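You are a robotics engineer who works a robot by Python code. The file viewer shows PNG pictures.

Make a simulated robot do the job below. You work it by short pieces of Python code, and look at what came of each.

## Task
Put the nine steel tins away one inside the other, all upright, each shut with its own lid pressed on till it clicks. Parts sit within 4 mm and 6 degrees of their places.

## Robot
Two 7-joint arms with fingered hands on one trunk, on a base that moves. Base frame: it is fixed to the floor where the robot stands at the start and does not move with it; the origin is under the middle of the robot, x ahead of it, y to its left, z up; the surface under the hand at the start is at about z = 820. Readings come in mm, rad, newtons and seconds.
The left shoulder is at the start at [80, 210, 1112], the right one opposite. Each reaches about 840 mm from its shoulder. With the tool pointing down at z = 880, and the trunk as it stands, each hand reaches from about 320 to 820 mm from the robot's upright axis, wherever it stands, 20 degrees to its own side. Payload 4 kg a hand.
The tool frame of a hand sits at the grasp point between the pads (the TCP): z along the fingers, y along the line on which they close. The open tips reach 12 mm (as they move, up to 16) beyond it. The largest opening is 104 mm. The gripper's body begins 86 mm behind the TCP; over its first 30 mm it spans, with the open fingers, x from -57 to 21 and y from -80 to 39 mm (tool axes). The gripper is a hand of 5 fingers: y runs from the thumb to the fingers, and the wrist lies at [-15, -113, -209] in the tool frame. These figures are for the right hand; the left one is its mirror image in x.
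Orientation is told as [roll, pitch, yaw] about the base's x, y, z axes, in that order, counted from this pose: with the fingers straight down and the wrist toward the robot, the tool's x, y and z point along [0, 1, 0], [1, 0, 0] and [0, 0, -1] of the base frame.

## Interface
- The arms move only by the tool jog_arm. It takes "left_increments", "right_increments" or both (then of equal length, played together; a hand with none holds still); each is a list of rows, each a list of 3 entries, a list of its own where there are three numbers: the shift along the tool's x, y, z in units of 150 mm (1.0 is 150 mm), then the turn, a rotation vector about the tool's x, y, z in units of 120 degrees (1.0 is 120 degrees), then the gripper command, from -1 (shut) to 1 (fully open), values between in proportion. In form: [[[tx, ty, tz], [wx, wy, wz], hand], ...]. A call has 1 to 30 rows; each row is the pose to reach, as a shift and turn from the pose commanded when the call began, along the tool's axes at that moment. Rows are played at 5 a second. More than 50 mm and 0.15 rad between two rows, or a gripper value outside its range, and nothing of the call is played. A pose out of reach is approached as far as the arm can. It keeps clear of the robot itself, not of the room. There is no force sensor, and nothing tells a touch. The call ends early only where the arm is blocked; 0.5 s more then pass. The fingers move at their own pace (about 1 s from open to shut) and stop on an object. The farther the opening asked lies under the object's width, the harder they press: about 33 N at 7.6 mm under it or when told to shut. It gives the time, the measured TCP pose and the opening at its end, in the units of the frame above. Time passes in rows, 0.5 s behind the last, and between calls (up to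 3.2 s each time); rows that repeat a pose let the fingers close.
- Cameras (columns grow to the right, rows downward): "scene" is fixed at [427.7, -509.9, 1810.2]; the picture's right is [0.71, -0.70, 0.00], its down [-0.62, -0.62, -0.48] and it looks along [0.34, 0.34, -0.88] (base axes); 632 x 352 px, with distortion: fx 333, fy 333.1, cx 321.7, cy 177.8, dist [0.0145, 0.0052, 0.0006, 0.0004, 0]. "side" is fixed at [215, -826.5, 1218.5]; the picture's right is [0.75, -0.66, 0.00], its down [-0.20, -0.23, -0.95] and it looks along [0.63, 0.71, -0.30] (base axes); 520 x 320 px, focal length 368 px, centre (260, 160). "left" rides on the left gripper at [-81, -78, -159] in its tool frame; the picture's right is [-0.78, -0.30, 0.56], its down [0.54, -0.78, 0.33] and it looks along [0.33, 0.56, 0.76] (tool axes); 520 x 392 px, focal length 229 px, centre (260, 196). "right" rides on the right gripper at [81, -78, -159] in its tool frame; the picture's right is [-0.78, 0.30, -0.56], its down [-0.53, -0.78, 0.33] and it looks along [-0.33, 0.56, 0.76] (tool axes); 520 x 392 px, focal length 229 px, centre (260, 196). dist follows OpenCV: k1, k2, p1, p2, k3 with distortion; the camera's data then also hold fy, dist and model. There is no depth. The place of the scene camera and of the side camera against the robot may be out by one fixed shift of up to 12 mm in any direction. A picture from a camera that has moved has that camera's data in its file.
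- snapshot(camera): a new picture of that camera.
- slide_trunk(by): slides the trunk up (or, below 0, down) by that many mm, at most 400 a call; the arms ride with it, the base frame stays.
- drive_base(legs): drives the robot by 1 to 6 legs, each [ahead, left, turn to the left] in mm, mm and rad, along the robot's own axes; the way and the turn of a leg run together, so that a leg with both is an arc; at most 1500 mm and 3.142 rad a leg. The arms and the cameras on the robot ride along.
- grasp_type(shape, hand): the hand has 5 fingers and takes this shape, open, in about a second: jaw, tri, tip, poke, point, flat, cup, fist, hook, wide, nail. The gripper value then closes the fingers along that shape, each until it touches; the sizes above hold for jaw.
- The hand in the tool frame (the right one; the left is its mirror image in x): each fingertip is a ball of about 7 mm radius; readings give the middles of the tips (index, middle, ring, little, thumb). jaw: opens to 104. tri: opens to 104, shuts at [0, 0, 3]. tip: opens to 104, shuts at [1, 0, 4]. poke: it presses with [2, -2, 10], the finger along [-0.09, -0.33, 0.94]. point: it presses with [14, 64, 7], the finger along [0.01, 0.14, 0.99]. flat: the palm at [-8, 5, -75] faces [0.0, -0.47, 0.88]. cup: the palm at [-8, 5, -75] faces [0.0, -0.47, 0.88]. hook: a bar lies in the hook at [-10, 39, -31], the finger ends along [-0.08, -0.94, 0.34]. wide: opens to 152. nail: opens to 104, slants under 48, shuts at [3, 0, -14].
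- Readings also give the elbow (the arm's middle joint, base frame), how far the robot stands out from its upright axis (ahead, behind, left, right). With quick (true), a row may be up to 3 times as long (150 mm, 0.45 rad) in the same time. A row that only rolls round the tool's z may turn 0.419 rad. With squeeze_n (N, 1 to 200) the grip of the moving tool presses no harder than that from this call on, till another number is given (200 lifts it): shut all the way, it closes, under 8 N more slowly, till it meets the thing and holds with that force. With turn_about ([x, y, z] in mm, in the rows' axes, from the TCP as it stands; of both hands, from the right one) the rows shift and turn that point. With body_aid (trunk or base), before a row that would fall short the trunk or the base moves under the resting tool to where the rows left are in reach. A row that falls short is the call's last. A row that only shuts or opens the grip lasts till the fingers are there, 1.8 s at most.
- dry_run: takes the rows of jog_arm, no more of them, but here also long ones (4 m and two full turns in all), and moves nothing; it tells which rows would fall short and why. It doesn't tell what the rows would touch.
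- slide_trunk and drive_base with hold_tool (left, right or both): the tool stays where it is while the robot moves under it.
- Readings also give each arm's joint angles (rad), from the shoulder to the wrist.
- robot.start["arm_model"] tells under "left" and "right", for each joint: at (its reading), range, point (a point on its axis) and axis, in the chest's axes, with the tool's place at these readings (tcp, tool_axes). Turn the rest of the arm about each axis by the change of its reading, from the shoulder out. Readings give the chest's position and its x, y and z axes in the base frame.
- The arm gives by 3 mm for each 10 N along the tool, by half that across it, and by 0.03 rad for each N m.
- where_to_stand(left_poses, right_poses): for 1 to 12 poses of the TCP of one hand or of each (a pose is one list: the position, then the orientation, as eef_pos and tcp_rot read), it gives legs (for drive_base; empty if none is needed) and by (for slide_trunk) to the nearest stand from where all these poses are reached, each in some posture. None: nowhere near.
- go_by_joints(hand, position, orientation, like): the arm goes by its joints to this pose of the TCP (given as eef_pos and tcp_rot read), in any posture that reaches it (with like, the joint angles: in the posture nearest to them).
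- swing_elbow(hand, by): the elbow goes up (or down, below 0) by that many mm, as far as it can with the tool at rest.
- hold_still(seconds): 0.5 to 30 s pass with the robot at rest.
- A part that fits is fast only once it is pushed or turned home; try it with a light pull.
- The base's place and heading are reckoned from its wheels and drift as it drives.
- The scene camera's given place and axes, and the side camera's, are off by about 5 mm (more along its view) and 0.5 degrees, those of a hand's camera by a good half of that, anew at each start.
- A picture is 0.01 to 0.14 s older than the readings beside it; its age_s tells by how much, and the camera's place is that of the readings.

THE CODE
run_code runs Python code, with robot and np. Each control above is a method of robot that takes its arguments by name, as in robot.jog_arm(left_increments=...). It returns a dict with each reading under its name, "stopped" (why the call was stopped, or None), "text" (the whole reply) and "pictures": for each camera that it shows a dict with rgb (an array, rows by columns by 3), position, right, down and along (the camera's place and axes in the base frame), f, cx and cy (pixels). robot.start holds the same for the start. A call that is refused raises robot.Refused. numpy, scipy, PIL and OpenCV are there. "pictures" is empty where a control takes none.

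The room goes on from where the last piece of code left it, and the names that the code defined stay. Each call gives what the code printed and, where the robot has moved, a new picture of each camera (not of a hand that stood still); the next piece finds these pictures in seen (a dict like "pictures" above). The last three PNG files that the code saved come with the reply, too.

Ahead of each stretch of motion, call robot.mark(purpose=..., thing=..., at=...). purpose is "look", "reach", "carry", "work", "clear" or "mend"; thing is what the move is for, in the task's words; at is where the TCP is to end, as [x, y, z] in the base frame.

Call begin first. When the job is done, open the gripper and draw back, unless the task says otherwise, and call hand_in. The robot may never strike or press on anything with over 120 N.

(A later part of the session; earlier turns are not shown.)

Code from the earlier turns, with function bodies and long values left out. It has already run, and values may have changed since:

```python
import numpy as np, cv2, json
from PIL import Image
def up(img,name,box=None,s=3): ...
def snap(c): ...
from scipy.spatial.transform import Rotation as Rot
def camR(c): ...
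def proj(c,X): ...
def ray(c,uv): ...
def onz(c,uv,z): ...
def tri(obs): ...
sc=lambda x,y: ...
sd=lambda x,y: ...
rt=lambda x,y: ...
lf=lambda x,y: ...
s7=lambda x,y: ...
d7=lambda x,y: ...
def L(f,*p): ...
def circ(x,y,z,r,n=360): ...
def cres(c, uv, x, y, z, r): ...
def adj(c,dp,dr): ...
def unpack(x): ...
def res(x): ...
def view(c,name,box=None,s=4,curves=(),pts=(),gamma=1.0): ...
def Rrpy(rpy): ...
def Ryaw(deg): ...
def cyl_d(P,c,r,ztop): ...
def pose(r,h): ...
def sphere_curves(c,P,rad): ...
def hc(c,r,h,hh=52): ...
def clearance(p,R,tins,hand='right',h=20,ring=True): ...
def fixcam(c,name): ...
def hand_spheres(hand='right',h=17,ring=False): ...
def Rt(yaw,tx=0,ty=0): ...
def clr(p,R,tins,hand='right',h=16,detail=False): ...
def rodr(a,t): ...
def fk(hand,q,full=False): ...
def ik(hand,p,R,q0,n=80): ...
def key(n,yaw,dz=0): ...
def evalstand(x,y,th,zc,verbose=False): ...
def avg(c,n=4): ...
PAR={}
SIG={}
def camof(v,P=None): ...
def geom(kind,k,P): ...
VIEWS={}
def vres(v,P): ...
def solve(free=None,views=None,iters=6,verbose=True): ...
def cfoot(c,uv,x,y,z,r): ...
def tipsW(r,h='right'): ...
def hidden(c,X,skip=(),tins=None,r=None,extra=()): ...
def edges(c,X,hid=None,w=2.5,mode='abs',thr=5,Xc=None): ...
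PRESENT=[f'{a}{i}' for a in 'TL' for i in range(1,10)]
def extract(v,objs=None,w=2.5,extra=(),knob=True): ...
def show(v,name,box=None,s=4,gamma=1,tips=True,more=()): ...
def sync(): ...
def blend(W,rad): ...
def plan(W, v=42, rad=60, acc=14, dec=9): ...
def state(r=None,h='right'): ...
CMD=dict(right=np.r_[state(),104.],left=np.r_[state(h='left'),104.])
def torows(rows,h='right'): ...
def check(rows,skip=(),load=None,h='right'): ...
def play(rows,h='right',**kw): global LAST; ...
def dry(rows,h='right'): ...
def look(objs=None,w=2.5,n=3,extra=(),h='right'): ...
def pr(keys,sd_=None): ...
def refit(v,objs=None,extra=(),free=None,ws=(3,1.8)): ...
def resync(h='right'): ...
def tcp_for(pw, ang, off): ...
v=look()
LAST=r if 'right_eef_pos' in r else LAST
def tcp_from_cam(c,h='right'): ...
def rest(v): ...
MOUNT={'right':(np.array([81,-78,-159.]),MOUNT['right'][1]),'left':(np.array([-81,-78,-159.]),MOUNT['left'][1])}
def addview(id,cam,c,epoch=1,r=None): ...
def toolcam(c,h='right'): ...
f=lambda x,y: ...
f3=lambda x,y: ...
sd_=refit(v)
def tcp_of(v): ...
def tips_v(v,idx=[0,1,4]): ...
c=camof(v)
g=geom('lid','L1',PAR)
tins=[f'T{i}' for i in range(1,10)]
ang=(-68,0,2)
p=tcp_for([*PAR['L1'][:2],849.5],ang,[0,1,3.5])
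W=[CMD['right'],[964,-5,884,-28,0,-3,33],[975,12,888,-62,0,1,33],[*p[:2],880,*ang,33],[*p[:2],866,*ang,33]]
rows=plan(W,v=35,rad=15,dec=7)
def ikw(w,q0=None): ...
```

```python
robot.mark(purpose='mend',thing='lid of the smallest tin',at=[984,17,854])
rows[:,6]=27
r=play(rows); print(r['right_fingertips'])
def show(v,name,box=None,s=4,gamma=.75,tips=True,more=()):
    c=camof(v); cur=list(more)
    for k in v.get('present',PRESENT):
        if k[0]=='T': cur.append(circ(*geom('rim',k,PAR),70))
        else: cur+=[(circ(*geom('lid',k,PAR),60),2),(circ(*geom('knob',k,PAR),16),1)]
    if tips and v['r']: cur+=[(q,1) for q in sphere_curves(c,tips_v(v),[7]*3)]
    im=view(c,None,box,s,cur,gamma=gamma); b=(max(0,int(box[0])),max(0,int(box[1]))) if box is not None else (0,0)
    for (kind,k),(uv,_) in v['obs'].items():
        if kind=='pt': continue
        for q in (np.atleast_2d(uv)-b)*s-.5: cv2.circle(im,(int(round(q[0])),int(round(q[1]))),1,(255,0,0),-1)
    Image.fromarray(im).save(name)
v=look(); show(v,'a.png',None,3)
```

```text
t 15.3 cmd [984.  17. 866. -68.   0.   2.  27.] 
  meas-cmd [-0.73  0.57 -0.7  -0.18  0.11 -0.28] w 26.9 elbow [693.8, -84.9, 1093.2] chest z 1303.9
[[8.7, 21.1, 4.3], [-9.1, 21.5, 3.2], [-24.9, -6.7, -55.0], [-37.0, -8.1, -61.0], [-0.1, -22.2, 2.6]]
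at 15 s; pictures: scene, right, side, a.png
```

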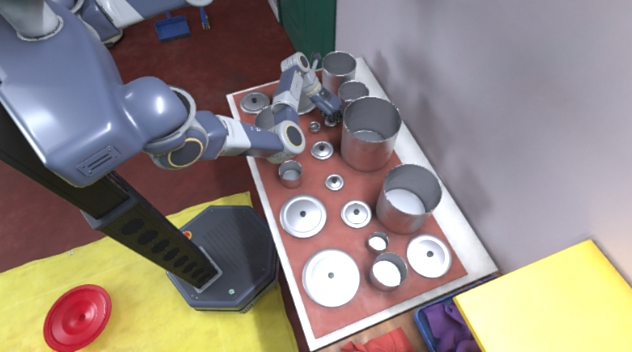

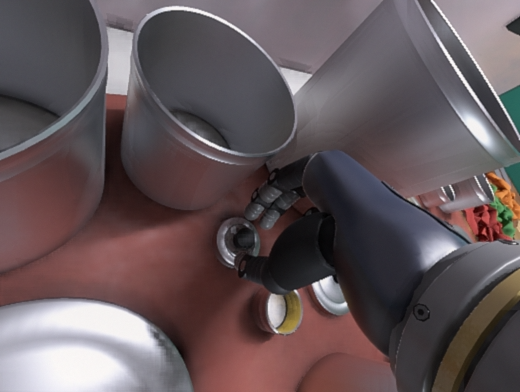

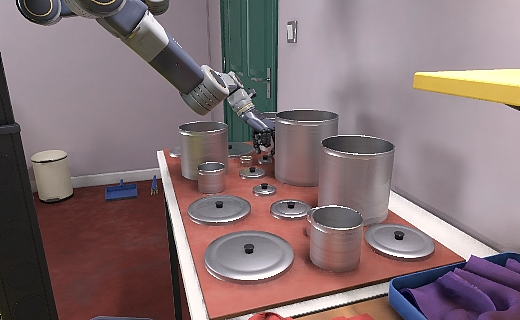

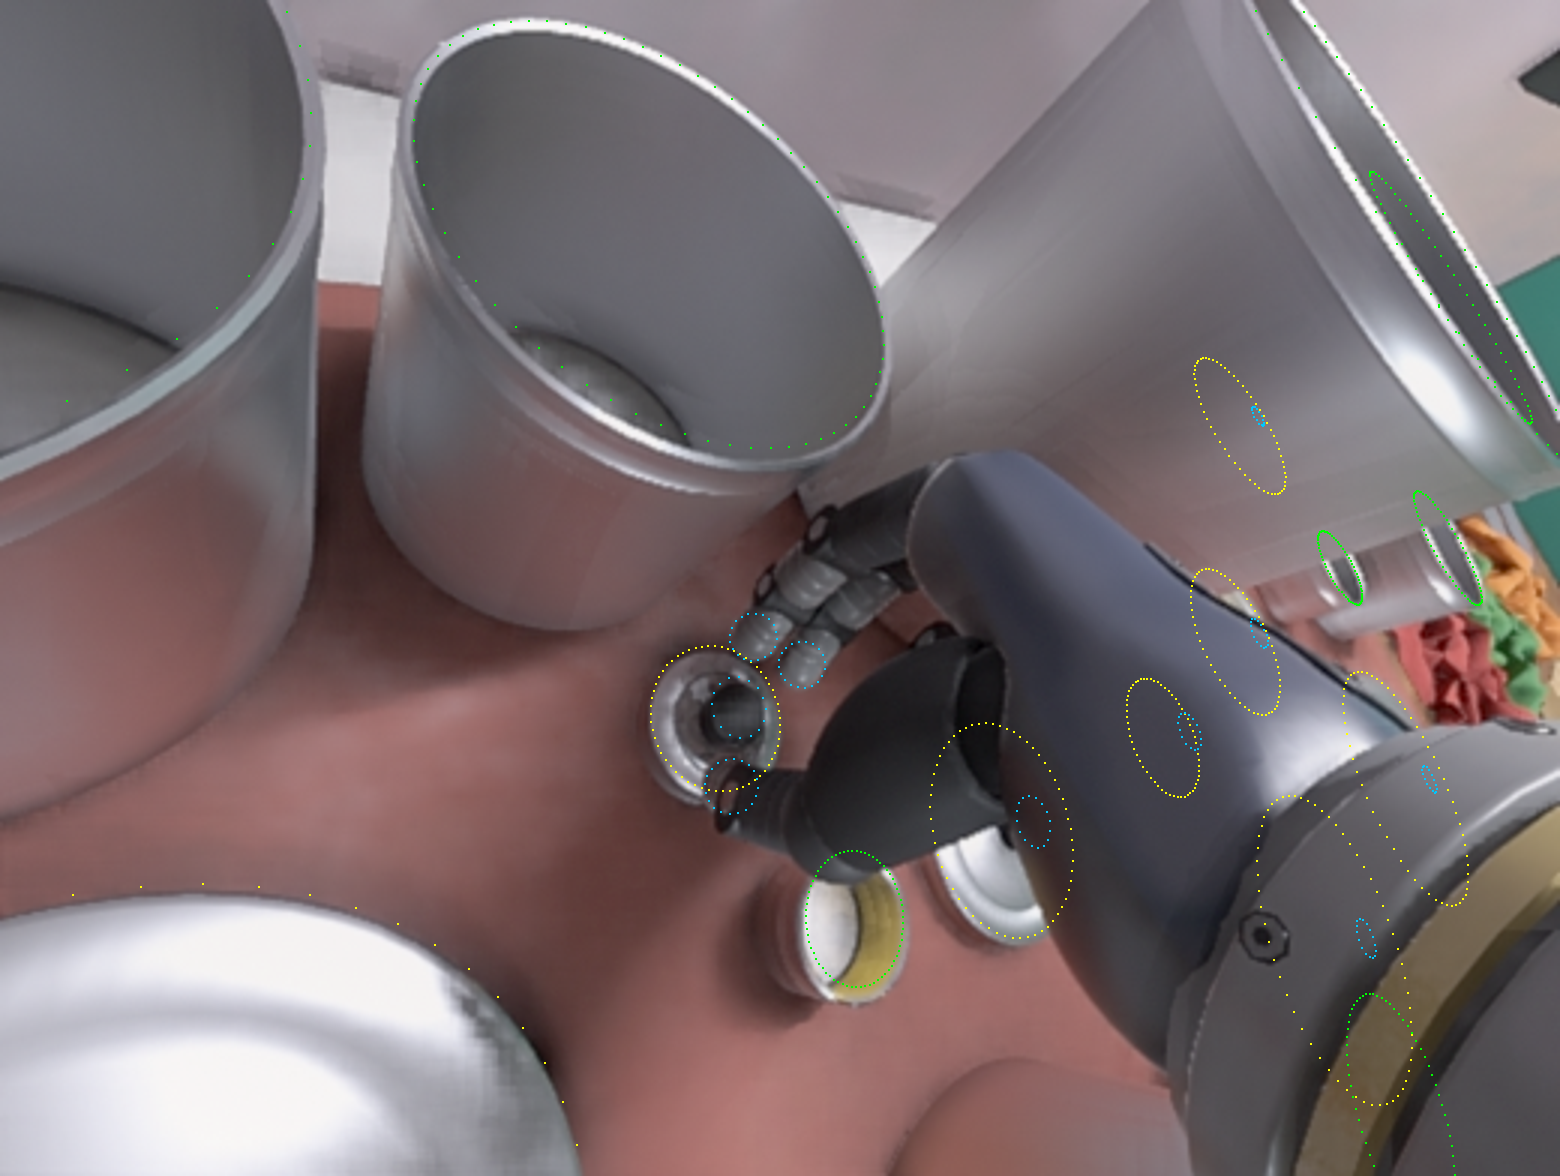

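```python
extract(v,['L1','T1','L9','L3','T5'],w=4); solve([v['id']],[v['id']],iters=3)
extract(v,w=3); solve([v['id']],[v['id']],iters=3)
sd_=refit(v,ws=(2.5,1.8)); pr(['m_right','drift','g','L1','T1','T5','T6','T9','L3','right1','right2','right3',v['id']],sd_)
p_,R_=tcp_of(v); print('tcp',p_,'knob top in tool',R_.T@(np.r_[PAR['L1'][:2],PAR['g'][0]+PAR['g'][2]]-p_))
show(v,'a.png',None,3); show(v,'b.png',(195,180,315,345),8)
```

```text
median px 0.22
median px 0.29
view px 0.238448079547577 {'lidL1': 38, 'knobL1': 11, 'rimT1': 23, 'lidL9': 21, 'rimT5': 90, 'rimT2': 16, 'rimT4': 26, 'rimT9': 51, 'lidL3': 9}
m_right [ 1.37   1.188 -0.845  0.001 -0.006 -0.003] [0.427 0.518 0.926 0.002 0.001 0.002]
drift [0.182 3.102 0.   ] [1.455 1.423 0.002]
g [829.5  10.6  23.8   9.1] [1.5 1.1 1.1 0.1]
L1 [984.4  16.7  22.5] [0.6 0.7 0.1]
T1 [918.4  33.1 856.   17.5] [0.6 0.7 1.  0.1]
T5 [1078.     0.2  934.4   51.6] [0.7 0.7 0.9 0.2]
T6 [1126.5  119.2  954.4   59.8] [0.9 0.8 0.9 0.2]
T9 [ 981.5 -157.1 1012.7   84.9] [0.7 0.8 0.8 0.3]
L3 [874.5 -47.4  38.9] [0.6 0.7 0.1]
right1 [-0.413 -0.392  0.307 -0.     0.001 -0.   ] [0.676 0.631 0.615 0.001 0.001 0.001]
right2 [-0.599 -0.136 -0.875 -0.001  0.001 -0.   ] [0.512 0.514 0.472 0.001 0.001 0.001]
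right3 [ 0.111  0.664  0.543  0.    -0.002  0.   ] [0.533 0.508 0.497 0.001 0.001 0.001]
right4 [ 0.101 -1.265  0.329 -0.     0.    -0.001] [0.605 0.582 0.514 0.001 0.001 0.001]
tcp [982.76   17.755 865.968] knob top in tool [ 0.737  1.589 12.71 ]
at 15 s; pictures: a.png, b.png
```

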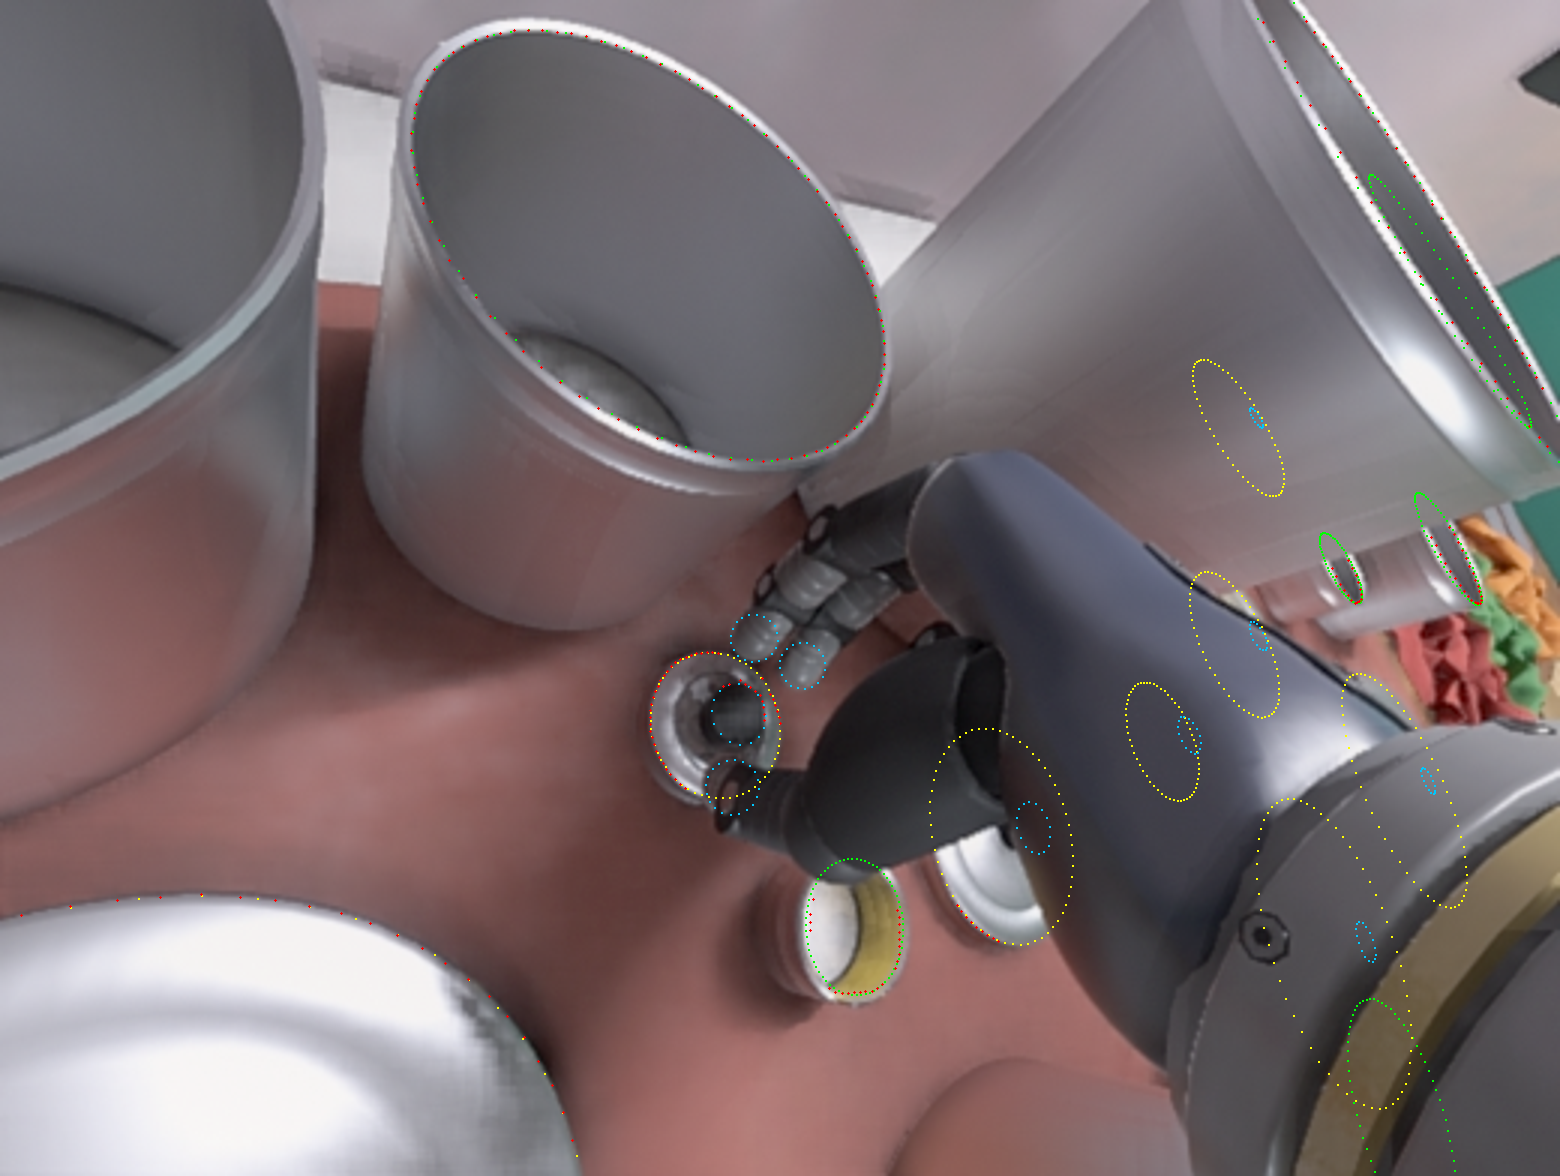

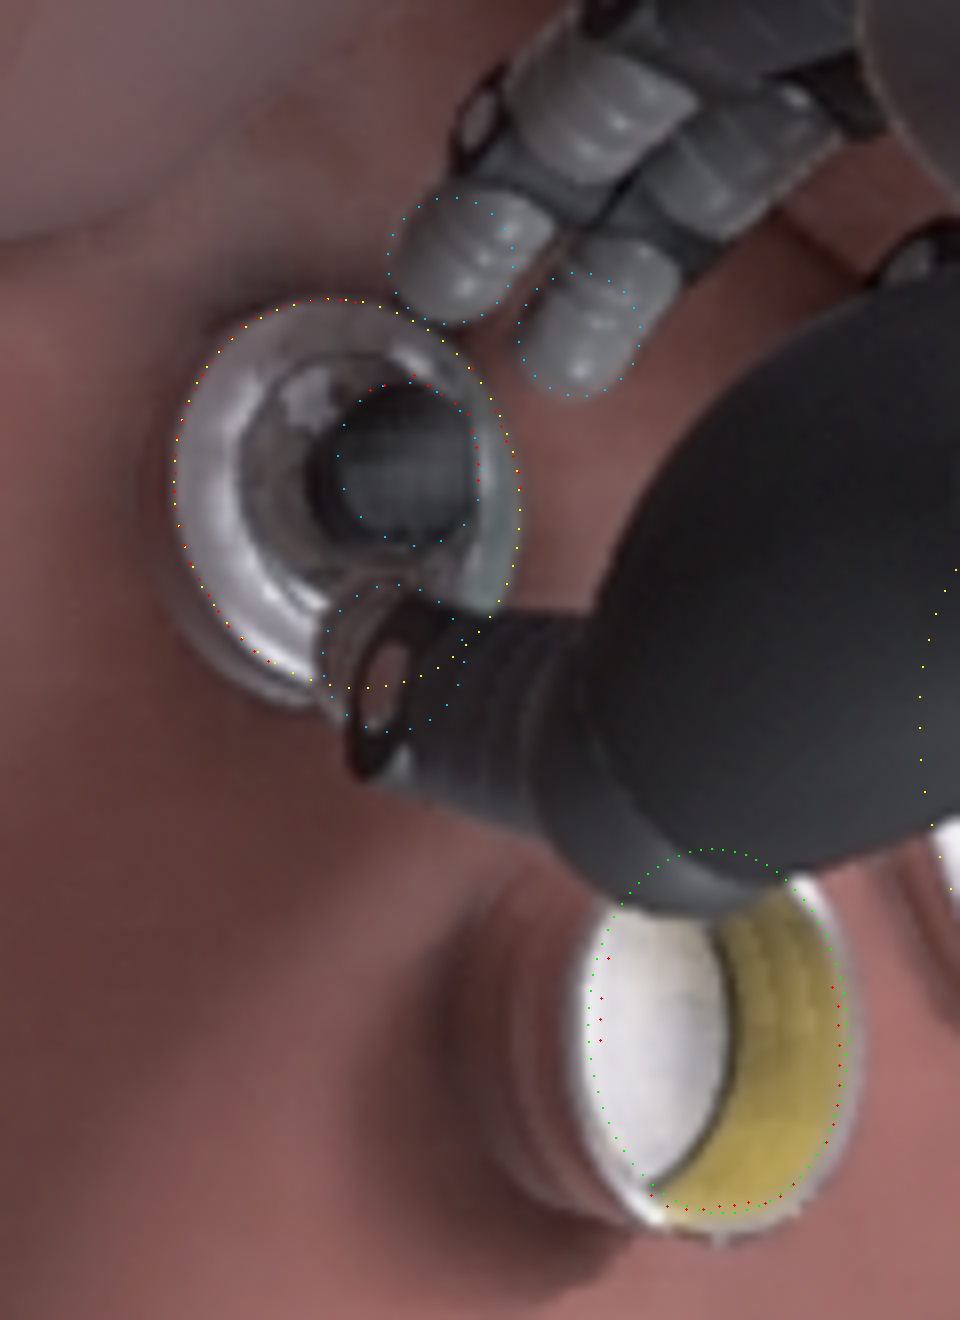

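```python
robot.mark(purpose='reach',thing='lid of the smallest tin',at=[984,17,853])
def truepose(v):
    p_,R_=tcp_of(v); y=R_[:,1]; yaw=np.degrees(np.arctan2(y[1]-R_[0,0],y[0]+R_[1,0])); e=Rot.from_matrix(Ryaw(yaw).T@R_).as_rotvec(); return np.r_[p_,yaw,np.degrees(e[:2])]
CMD['right'][:3]=truepose(v)[:3]
kt=np.r_[PAR['L1'][:2],PAR['g'][0]+PAR['g'][2]]
p=tcp_for(kt,ang,[0,1.2,-0.3]); print(p)
rows=plan([CMD['right'],[*p[:2],p[2]+6,*ang,27],[*p,*ang,27]],v=10,rad=4,dec=4,acc=8)
rows=np.r_[rows,rows[-1:],[[*p,*ang,0]]]
r=play(rows); print(r['right_fingertips'])
v=look(); show(v,'a.png',(195,180,315,300),10)
```

```text
[983.954  17.821 852.987]
t 17.1 cmd [984.   17.8 853.  -68.    0.    2.    0. ] 
  meas-cmd [ 3.15  1.38  0.11 -0.18  0.   -0.28] w 11.0 elbow [695.6, -78.9, 1094.5] chest z 1303.9
[[9.7, 9.9, 3.6], [-9.3, 10.5, 2.9], [-24.9, -6.7, -55.0], [-37.0, -8.1, -61.0], [-0.1, -18.8, 4.0]]
at 17 s; pictures: scene, right, side, a.png
```

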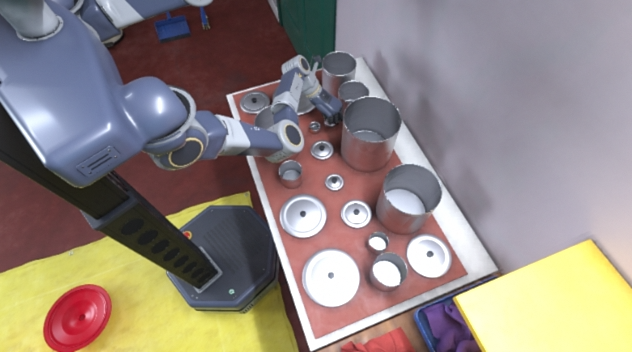

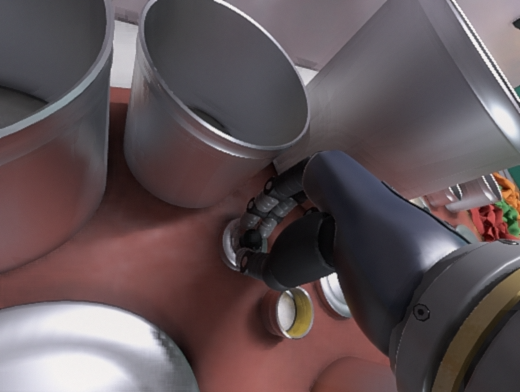

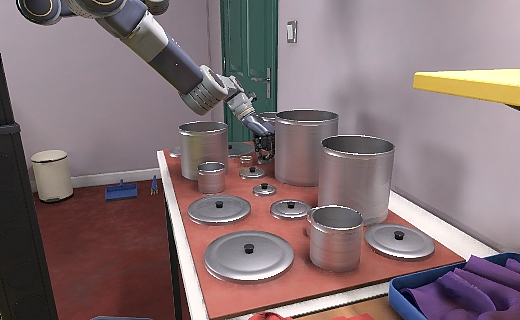

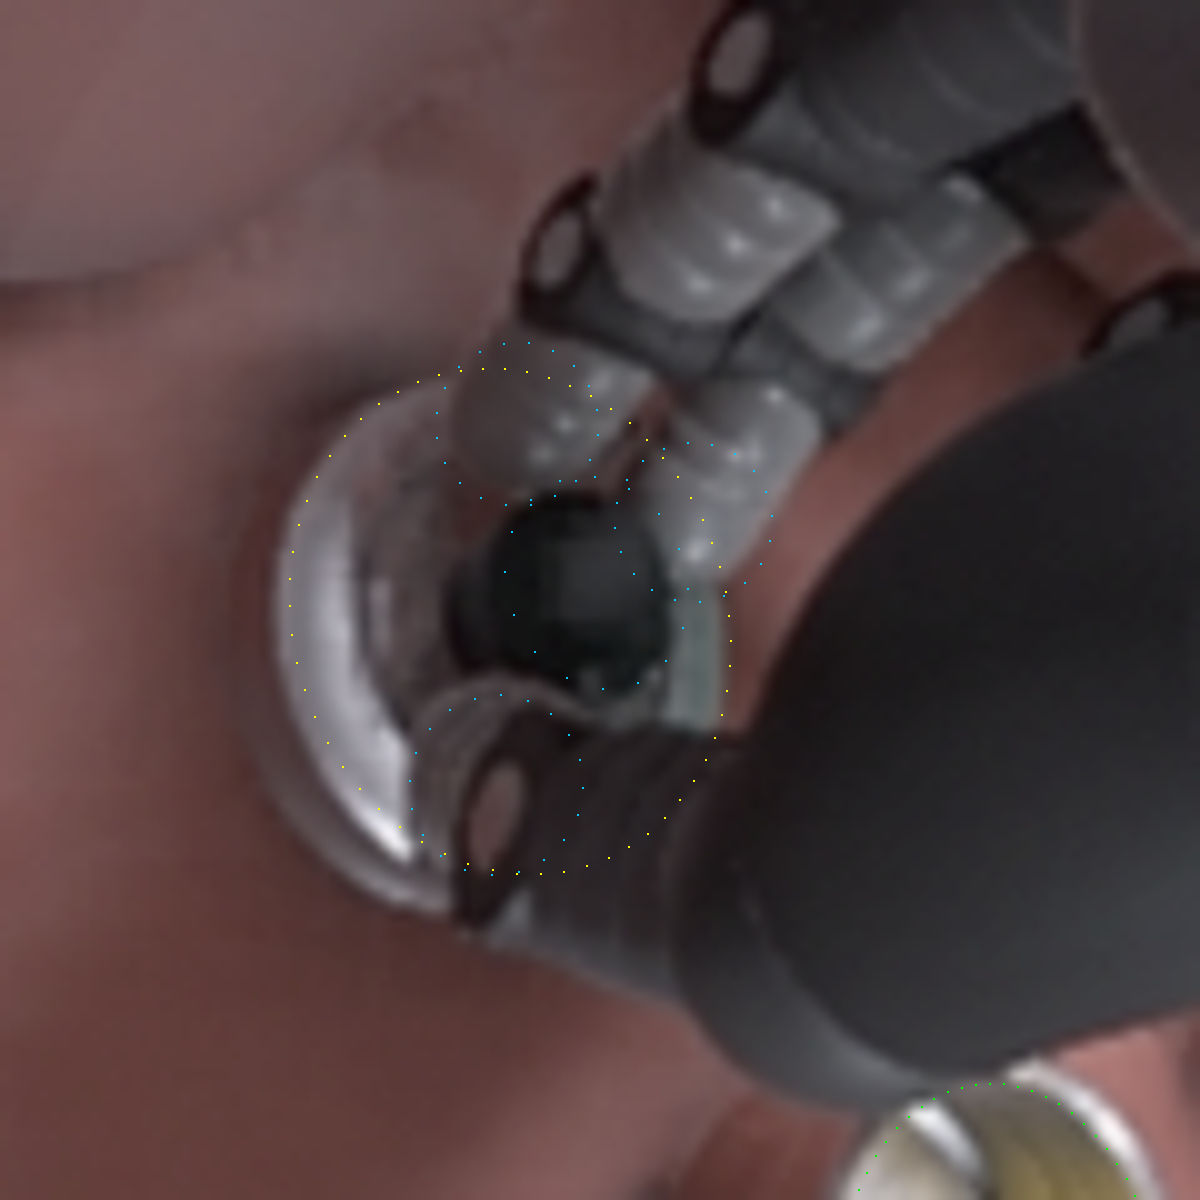

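```python
v['present'].remove('L1'); PRESENT.remove('L1')
extract(v,['T1','L9','T5','T9'],w=3,extra=[(kt,26)]); solve([v['id']],[v['id']],iters=3); extract(v,['T1','L9','T5','T9'],w=1.8,extra=[(kt,26)]); solve([v['id']],[v['id']],iters=3)
print('true',truepose(v).round(1),'cmd',CMD['right'])
x,y=PAR['T1'][:2]; ang=(25,0,2)
W=[CMD['right'],[982,17,892,-66,0,2,0],[960,22,915,-25,0,2,0],[x+3,y+1,925,20,0,2,0],[x+3,y+1,908,*ang,0]]
rows=plan(W,v=40,rad=22,dec=8); print(check(rows,load=(23,24),skip=['T1'])); dry(rows)
```

```text
median px 0.19
median px 0.15
true [985.   17.7 854.6 -68.3   0.    1.7] cmd [983.954  17.821 852.987 -68.      0.      2.      0.   ]
18 rows; hand clearance (np.float64(10.8), 'T5', (11, 30, -56)) at row 0; load (19.4, 'T5', 0)
every row is in reach
right fingertips at the last pose, as now bent (base frame): [[928.0, 47.0, 903.0], [937.0, 31.0, 902.0], [928.0, 7.0, 960.0], [932.0, -5.0, 966.0], [906.0, 27.0, 902.0]]
at 17 s; pictures: scene, side
```

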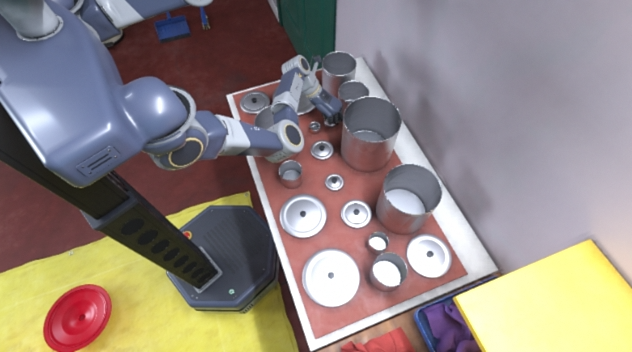

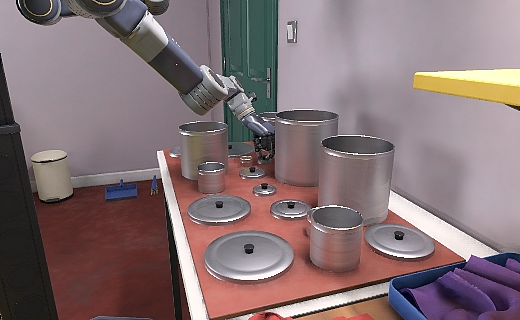

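```python
robot.mark(purpose='carry',thing='lid of the smallest tin',at=[921,34,869])
r=play(rows); print(r['right_fingertips'])
v=look(); show(v,'a.png',(175,180,305,300),10,tips=False)
cs=camof(dict(cam='side',c=avg('side'))); view(cs,'b.png',(220,125,290,180),14,gamma=.7)
```

```text
t 21.1 cmd [921.4  34.1 908.   25.    0.    2.    0. ] 
  meas-cmd [ 2.45  1.28 -0.8  -0.08 -0.06  0.29] w 0.3 elbow [607.8, -236.3, 1097.6] chest z 1305.0
[[8.0, 0.3, 2.8], [-9.8, -7.5, -2.7], [-26.0, -4.8, -65.1], [-36.5, -5.5, -70.2], [0.3, 6.4, -2.0]]
at 23 s; pictures: scene, right, side, a.png, b.png
```

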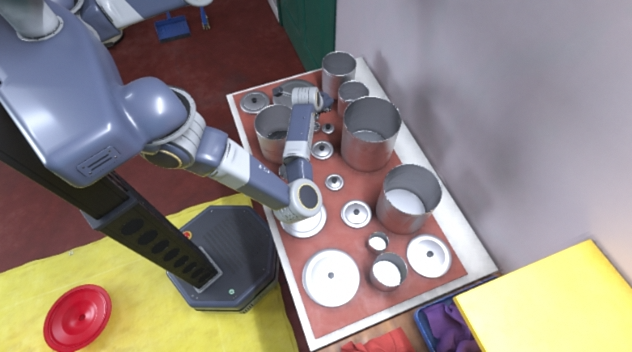

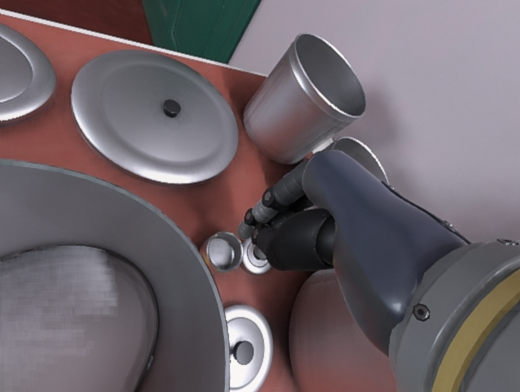

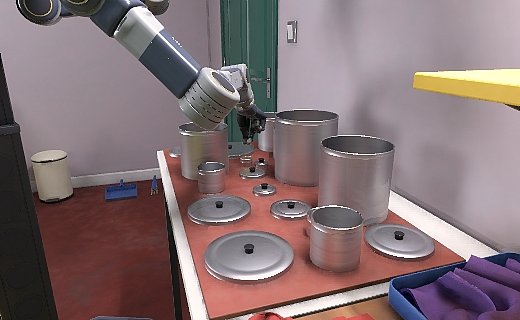

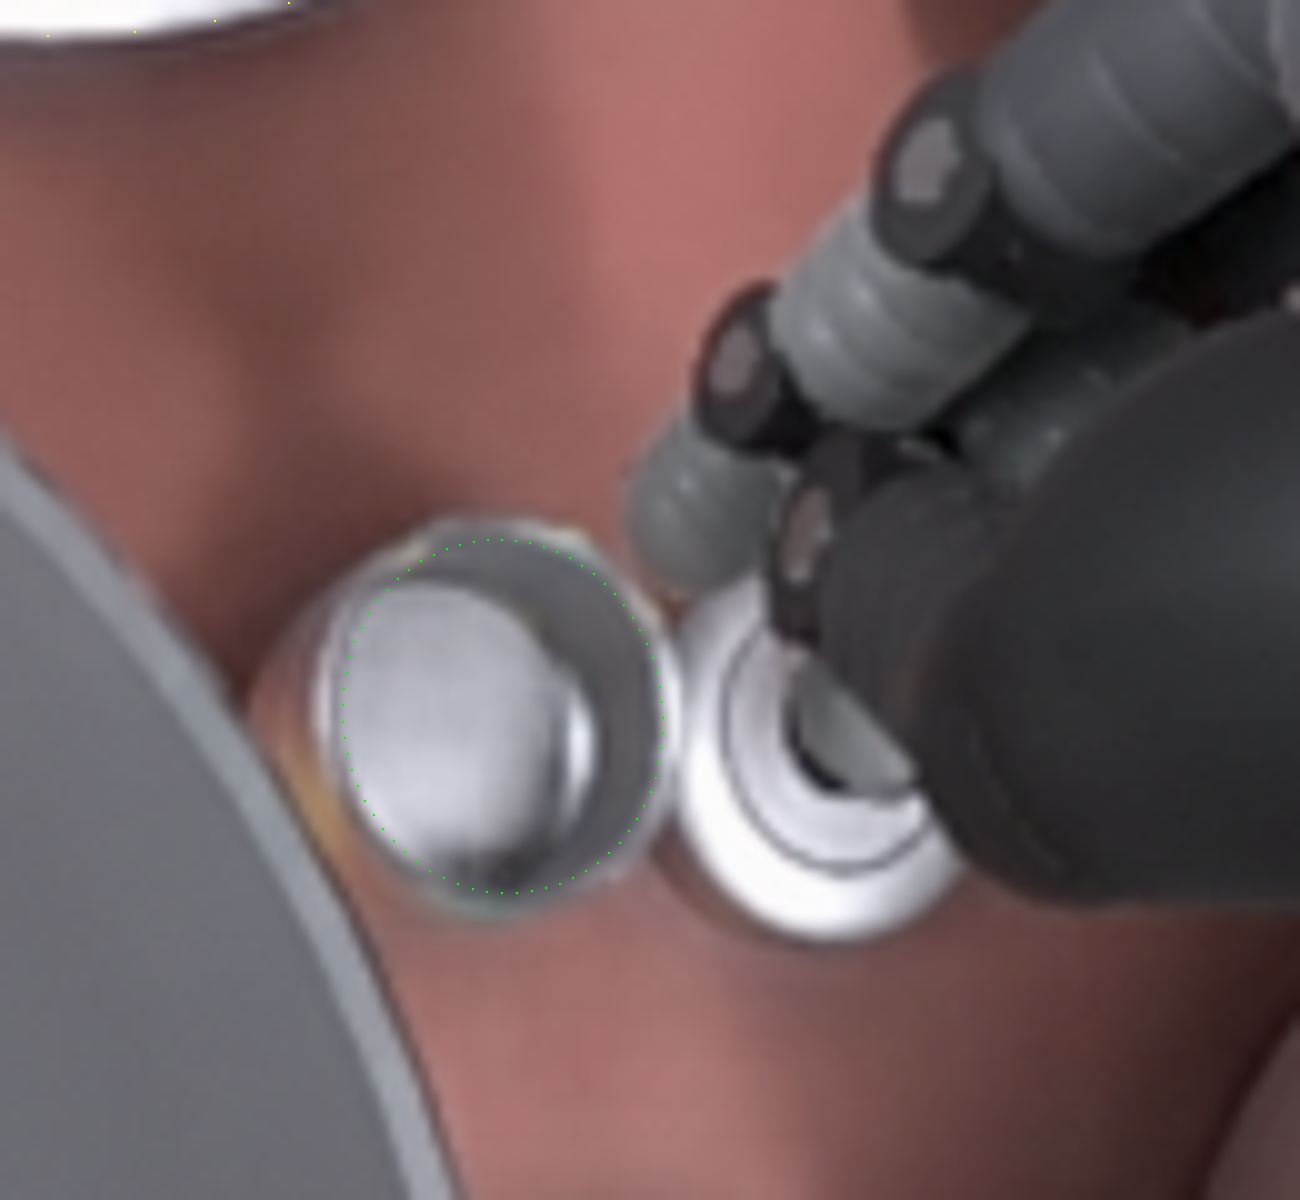

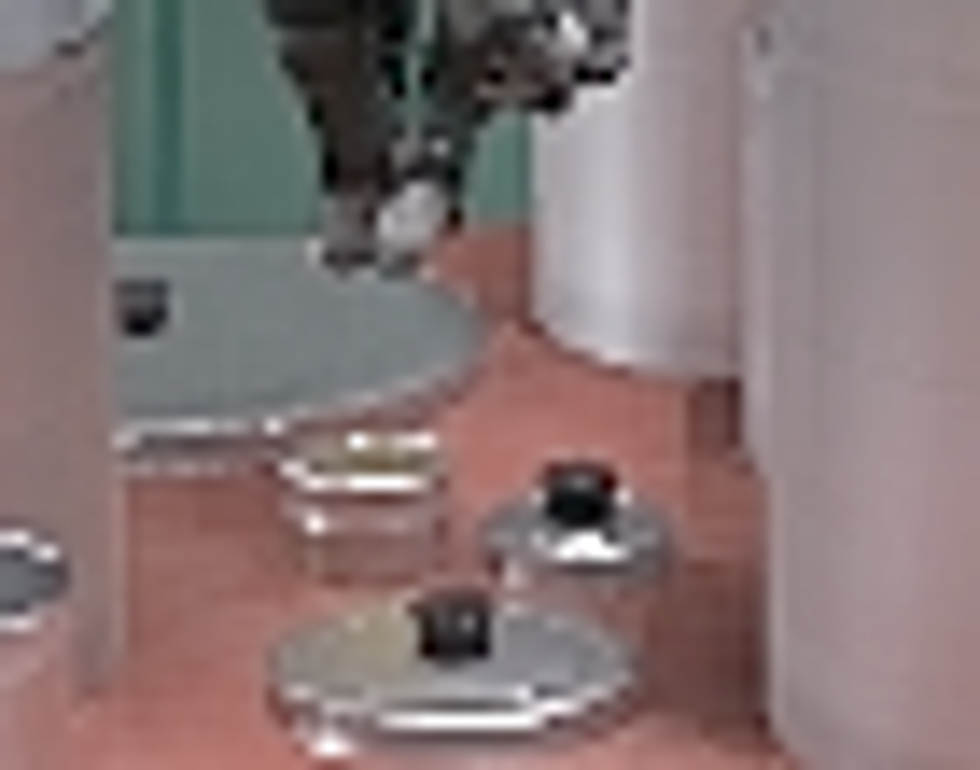

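```python
def around(v,X,half):
    q=proj(camof(v),X)[0]; return (q[0]-half,q[1]-half,q[0]+half,q[1]+half)
kz=PAR['g'][0]+PAR['g'][2]
ims=[]
for vv,k in ((VIEWS['right3'],'L3'),(v,'L9'),(v,'L3'),(VIEWS['right2'],'L3')):
    X=np.r_[PAR[k][:2],kz-5]; c=camof(vv); b=np.array(around(vv,X,20)).astype(int); b[2:]=b[:2]+40
    d=c['position']-X; print(vv['id'],k,'elev',np.degrees(np.arctan2(d[2],np.hypot(*d[:2]))).round(),'dist',np.linalg.norm(d).round())
    ims.append(np.r_[view(c,None,b,10,gamma=.5),view(c,None,b,10,[circ(*PAR[k][:2],kz,9.1,30),(circ(*PAR[k][:2],kz-3,9.1,30),2),(circ(*PAR[k][:2],kz-12,7.5,30),1)],gamma=.5)])
Image.fromarray(np.concatenate(ims,1)).save('a.png')
ims=[]
for k in ('L8','L6','L7','L4'):
    vv=VIEWS['side0']; X=np.r_[PAR[k][:2],kz-5]; c=camof(vv); b=np.array(around(vv,X,10)).astype(int); b[2:]=b[:2]+20
    ims.append(np.r_[view(c,None,b,20,gamma=.6),view(c,None,b,20,[circ(*PAR[k][:2],kz,9.1,30),(circ(*PAR[k][:2],kz-3,9.1,30),2),(circ(*PAR[k][:2],kz-12,7.5,30),1)],gamma=.6)])
Image.fromarray(np.concatenate(ims,1)).save('b.png')
print(onz(camof(v),[[175+84.5,180+73.5]],PAR['g'][0]+PAR['g'][1]))
```

```text
right3 L3 elev 46.0 dist 222.0
right6 L9 elev 48.0 dist 301.0
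right6 L3 elev 60.0 dist 256.0
right2 L3 elev 56.0 dist 281.0
[[957.088   1.464 840.128]]
at 23 s; pictures: a.png, b.png
```

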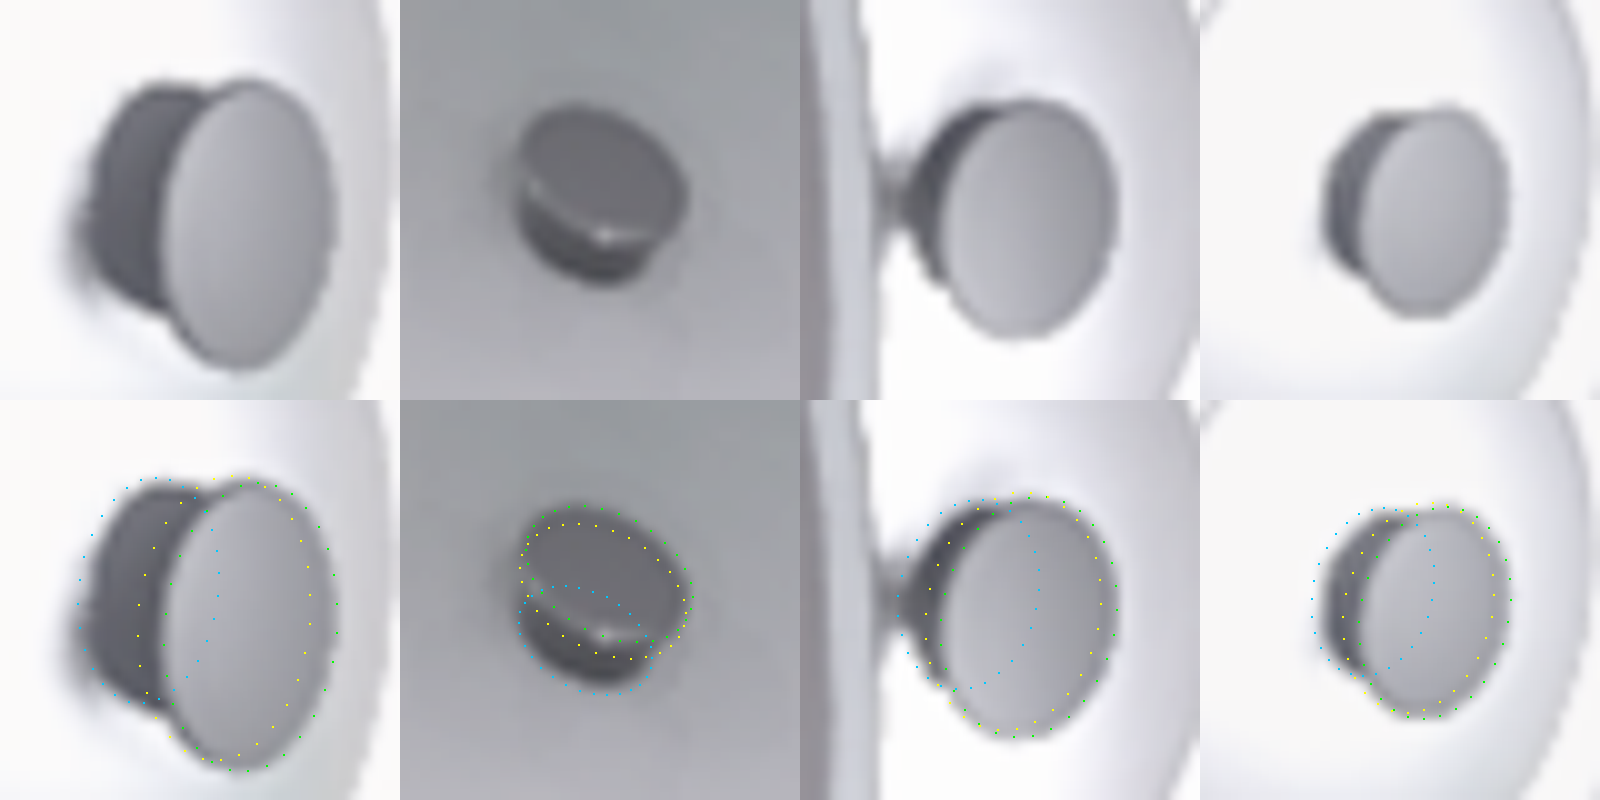

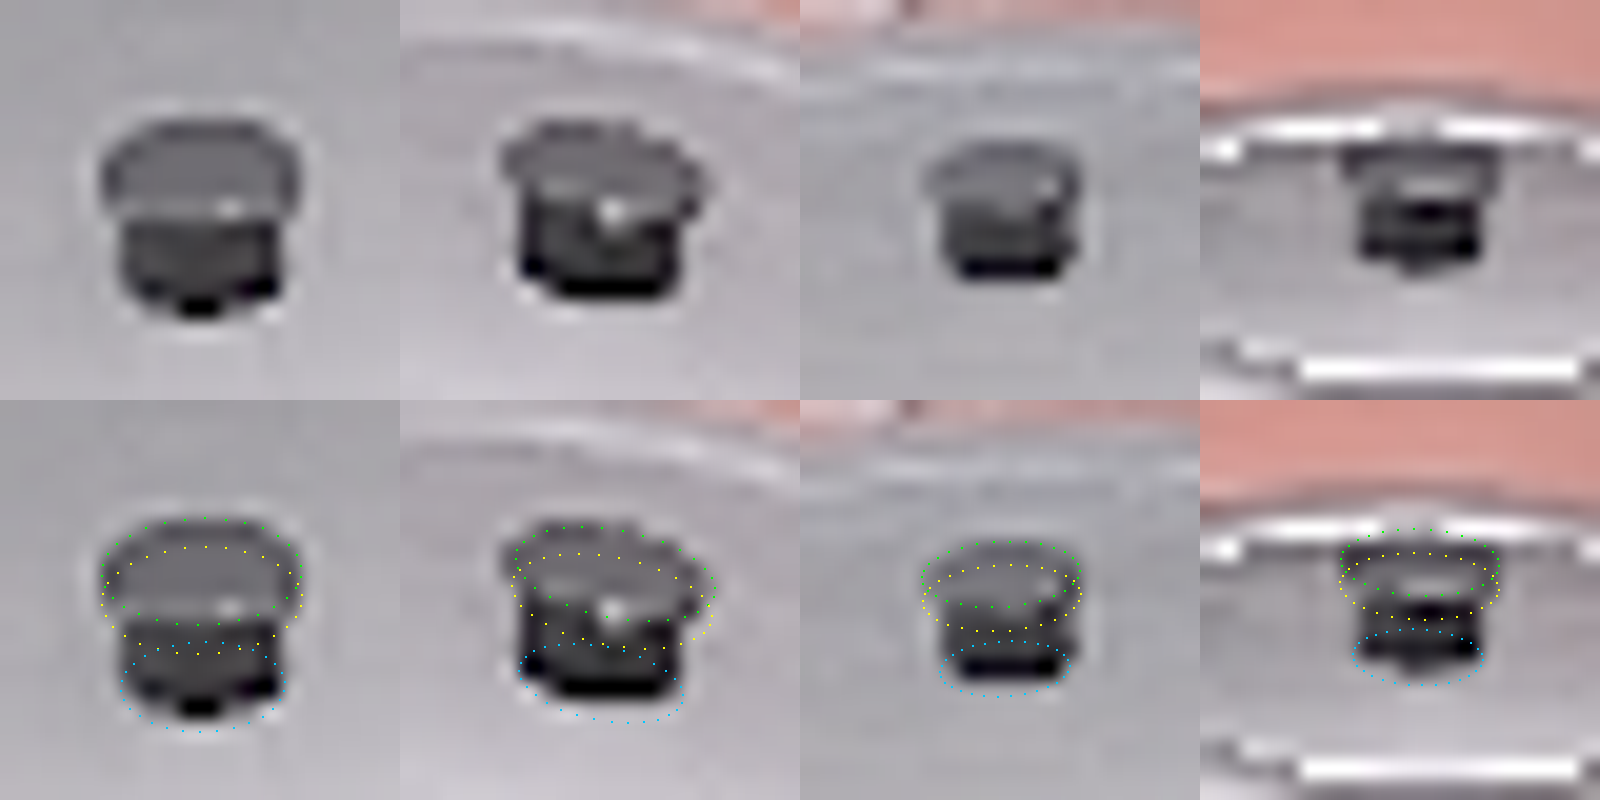

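```python
def retire(k,new):
    PAR[new]=PAR[k].copy()
    for vv in VIEWS.values():
        for key_ in list(vv['obs']):
            if key_[1]==k: vv['obs'][(key_[0],new)]=vv['obs'].pop(key_)
retire('L1','L1p'); PAR['L1'][:2]=[957.1,1.5]; PRESENT.append('L1'); v['present']=list(PRESENT)
oth=[k for k in PRESENT if k!='L1']
extract(v,oth,w=3); solve([v['id']],[v['id']],iters=3)
c=camof(v); X=circ(*geom('lid','L1',PAR),60); q=proj(c,X); vis=(q[:,1]>180+62)&(q[:,0]<175+95)&((q[:,1]>180+84)|(q[:,0]<175+78))
v['obs'][('lid','L1')]=(edges(c,X,~vis,2.5),.5); SIG['L1']=np.array([1e4,1e4,1e4])
v['obs'][('kc','L1')]=(np.array([175+87.5,180+73.]),2.)
vs=addview('side2','side',avg('side'),1,LAST); vs['obs'][('kc','L1')]=(np.array([220+580/14,125+495/14]),.5); vs['obs'][('kc','L3')]=(np.array([220+455/14,125+625/14]),.5)
SIG.pop('L1')
sd_=refit(v,oth,ws=(2,)); pr(['m_right','g','L1','T1','T5','T7','L3',v['id']],sd_); print(truepose(v),CMD['right'])
show(v,'a.png',None,3,tips=False)
tins=[f'T{i}' for i in range(1,10)]
for y in range(-20,41,5):
    o=[]
    for tx,ty in ((0,0),(0,-3)):
        p=tcp_for([*PAR['L1'][:2],849.5],(y,tx,ty),[0,0,3.5]); o.append(float(clr(p,Rt(y,tx,ty),tins,h=14)))
    print(y,o,[(float(a),b,c) for a,b,c in clr(tcp_for([*PAR['L1'][:2],849.5],(y,0,0),[0,0,3.5]),Rt(y),tins,h=14,detail=True)[:3]])
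# finger joints from the grasp picture, on the plane of their side discs
ct=camof(VIEWS['tool'])
for n,uv,xp in (('iDIP',(562,250),16),('iPIP',(740,65),18),('tIP',(497,815),9)):
    d=ray(ct,[[195+uv[0]/10,180+uv[1]/10]])[0]; print(n,(ct['position']+d*(xp-ct['position'][0])/d[0]).round(1))
```

```text
median px 0.27
view px 0.184530601712826 {'rimT1': 31, 'rimT5': 30, 'rimT6': 90, 'lidL3': 40, 'knobL3': 14, 'lidL5': 33, 'lidL9': 86, 'knobL9': 14, 'lidL1': 27, 'kcL1': 2}
m_right [ 1.485  1.265 -0.374  0.001 -0.006 -0.003] [0.397 0.479 0.81  0.002 0.001 0.002]
g [829.5  10.7  23.7   9.1] [1.4 1.1 1.1 0.1]
L1 [955.4   2.5  21.8] [0.8 0.6 0.5]
T1 [918.5  33.  856.   17.5] [0.5 0.5 0.9 0.1]
T5 [1078.1   -0.1  934.2   51.6] [0.6 0.6 0.8 0.2]
T7 [784.3  63.6 974.2  68.1] [0.7 0.7 0.9 0.2]
L3 [874.7 -47.7  39. ] [0.5 0.6 0.1]
right6 [-0.124  0.103  0.43  -0.    -0.    -0.   ] [0.509 0.548 0.478 0.001 0.001 0.001]
[922.405  33.958 907.515  24.816  -0.114   1.982] [921.354  34.123 908.     25.      0.      2.      0.   ]
-20 [1.5, 1.2] [(1.5, 'T1', (0, -22, -8)), (12.6, 'T7', (-15, -75, -158)), (14.9, 'T9', (-43, 28, -48))]
-15 [2.6, 2.2] [(2.6, 'T1', (0, -22, -8)), (14.5, 'T7', (-15, -75, -158)), (14.7, 'T9', (-45, 18, -80))]
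-10 [3.9, 3.5] [(3.9, 'T1', (0, -22, -8)), (14.7, 'T9', (-45, 18, -80)), (16.7, 'T5', (-8, 47, -38))]
-5 [5.4, 4.9] [(5.4, 'T1', (0, -22, -8)), (14.9, 'T5', (-8, 47, -38)), (15.2, 'T9', (-45, 18, -80))]
0 [7.0, 6.5] [(7.0, 'T1', (0, -22, -8)), (13.6, 'T5', (-8, 47, -38)), (16.0, 'T9', (-40, 10, -86))]
5 [8.7, 8.2] [(8.7, 'T1', (0, -22, -8)), (12.9, 'T5', (-8, 47, -38)), (16.6, 'T9', (-40, 10, -86))]
10 [10.5, 10.0] [(10.5, 'T1', (0, -22, -8)), (12.8, 'T5', (-8, 47, -38)), (17.4, 'T9', (-40, -10, -98))]
15 [12.4, 11.8] [(12.4, 'T1', (0, -22, -8)), (13.2, 'T5', (-8, 47, -38)), (16.5, 'T9', (-40, -10, -98))]
20 [14.3, 13.7] [(14.3, 'T1', (0, -22, -8)), (14.3, 'T5', (-8, 47, -38)), (16.0, 'T9', (-40, -10, -98))]
25 [15.7, 15.7] [(15.7, 'T9', (-35, -32, -111)), (15.9, 'T5', (-8, 47, -38)), (16.2, 'T1', (0, -22, -8))]
30 [10.9, 17.4] [(10.9, 'T9', (-15, -75, -158)), (16.4, 'T5', (-27, 35, -38)), (18.1, 'T1', (0, -22, -8))]
35 [4.2, 12.7] [(4.2, 'T9', (-15, -75, -158)), (14.4, 'T5', (-43, 28, -48)), (20.0, 'T1', (0, -22, -8))]
40 [-2.3, 6.2] [(-2.3, 'T9', (-15, -75, -158)), (12.1, 'T5', (-43, 28, -48)), (21.9, 'T1', (0, -22, -8))]
iDIP [16.  20.4 -7.1]
iPIP [ 18.   27.6 -31.8]
tIP [  9.  -28.2 -16.7]
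at 26 s; pictures: a.png
```

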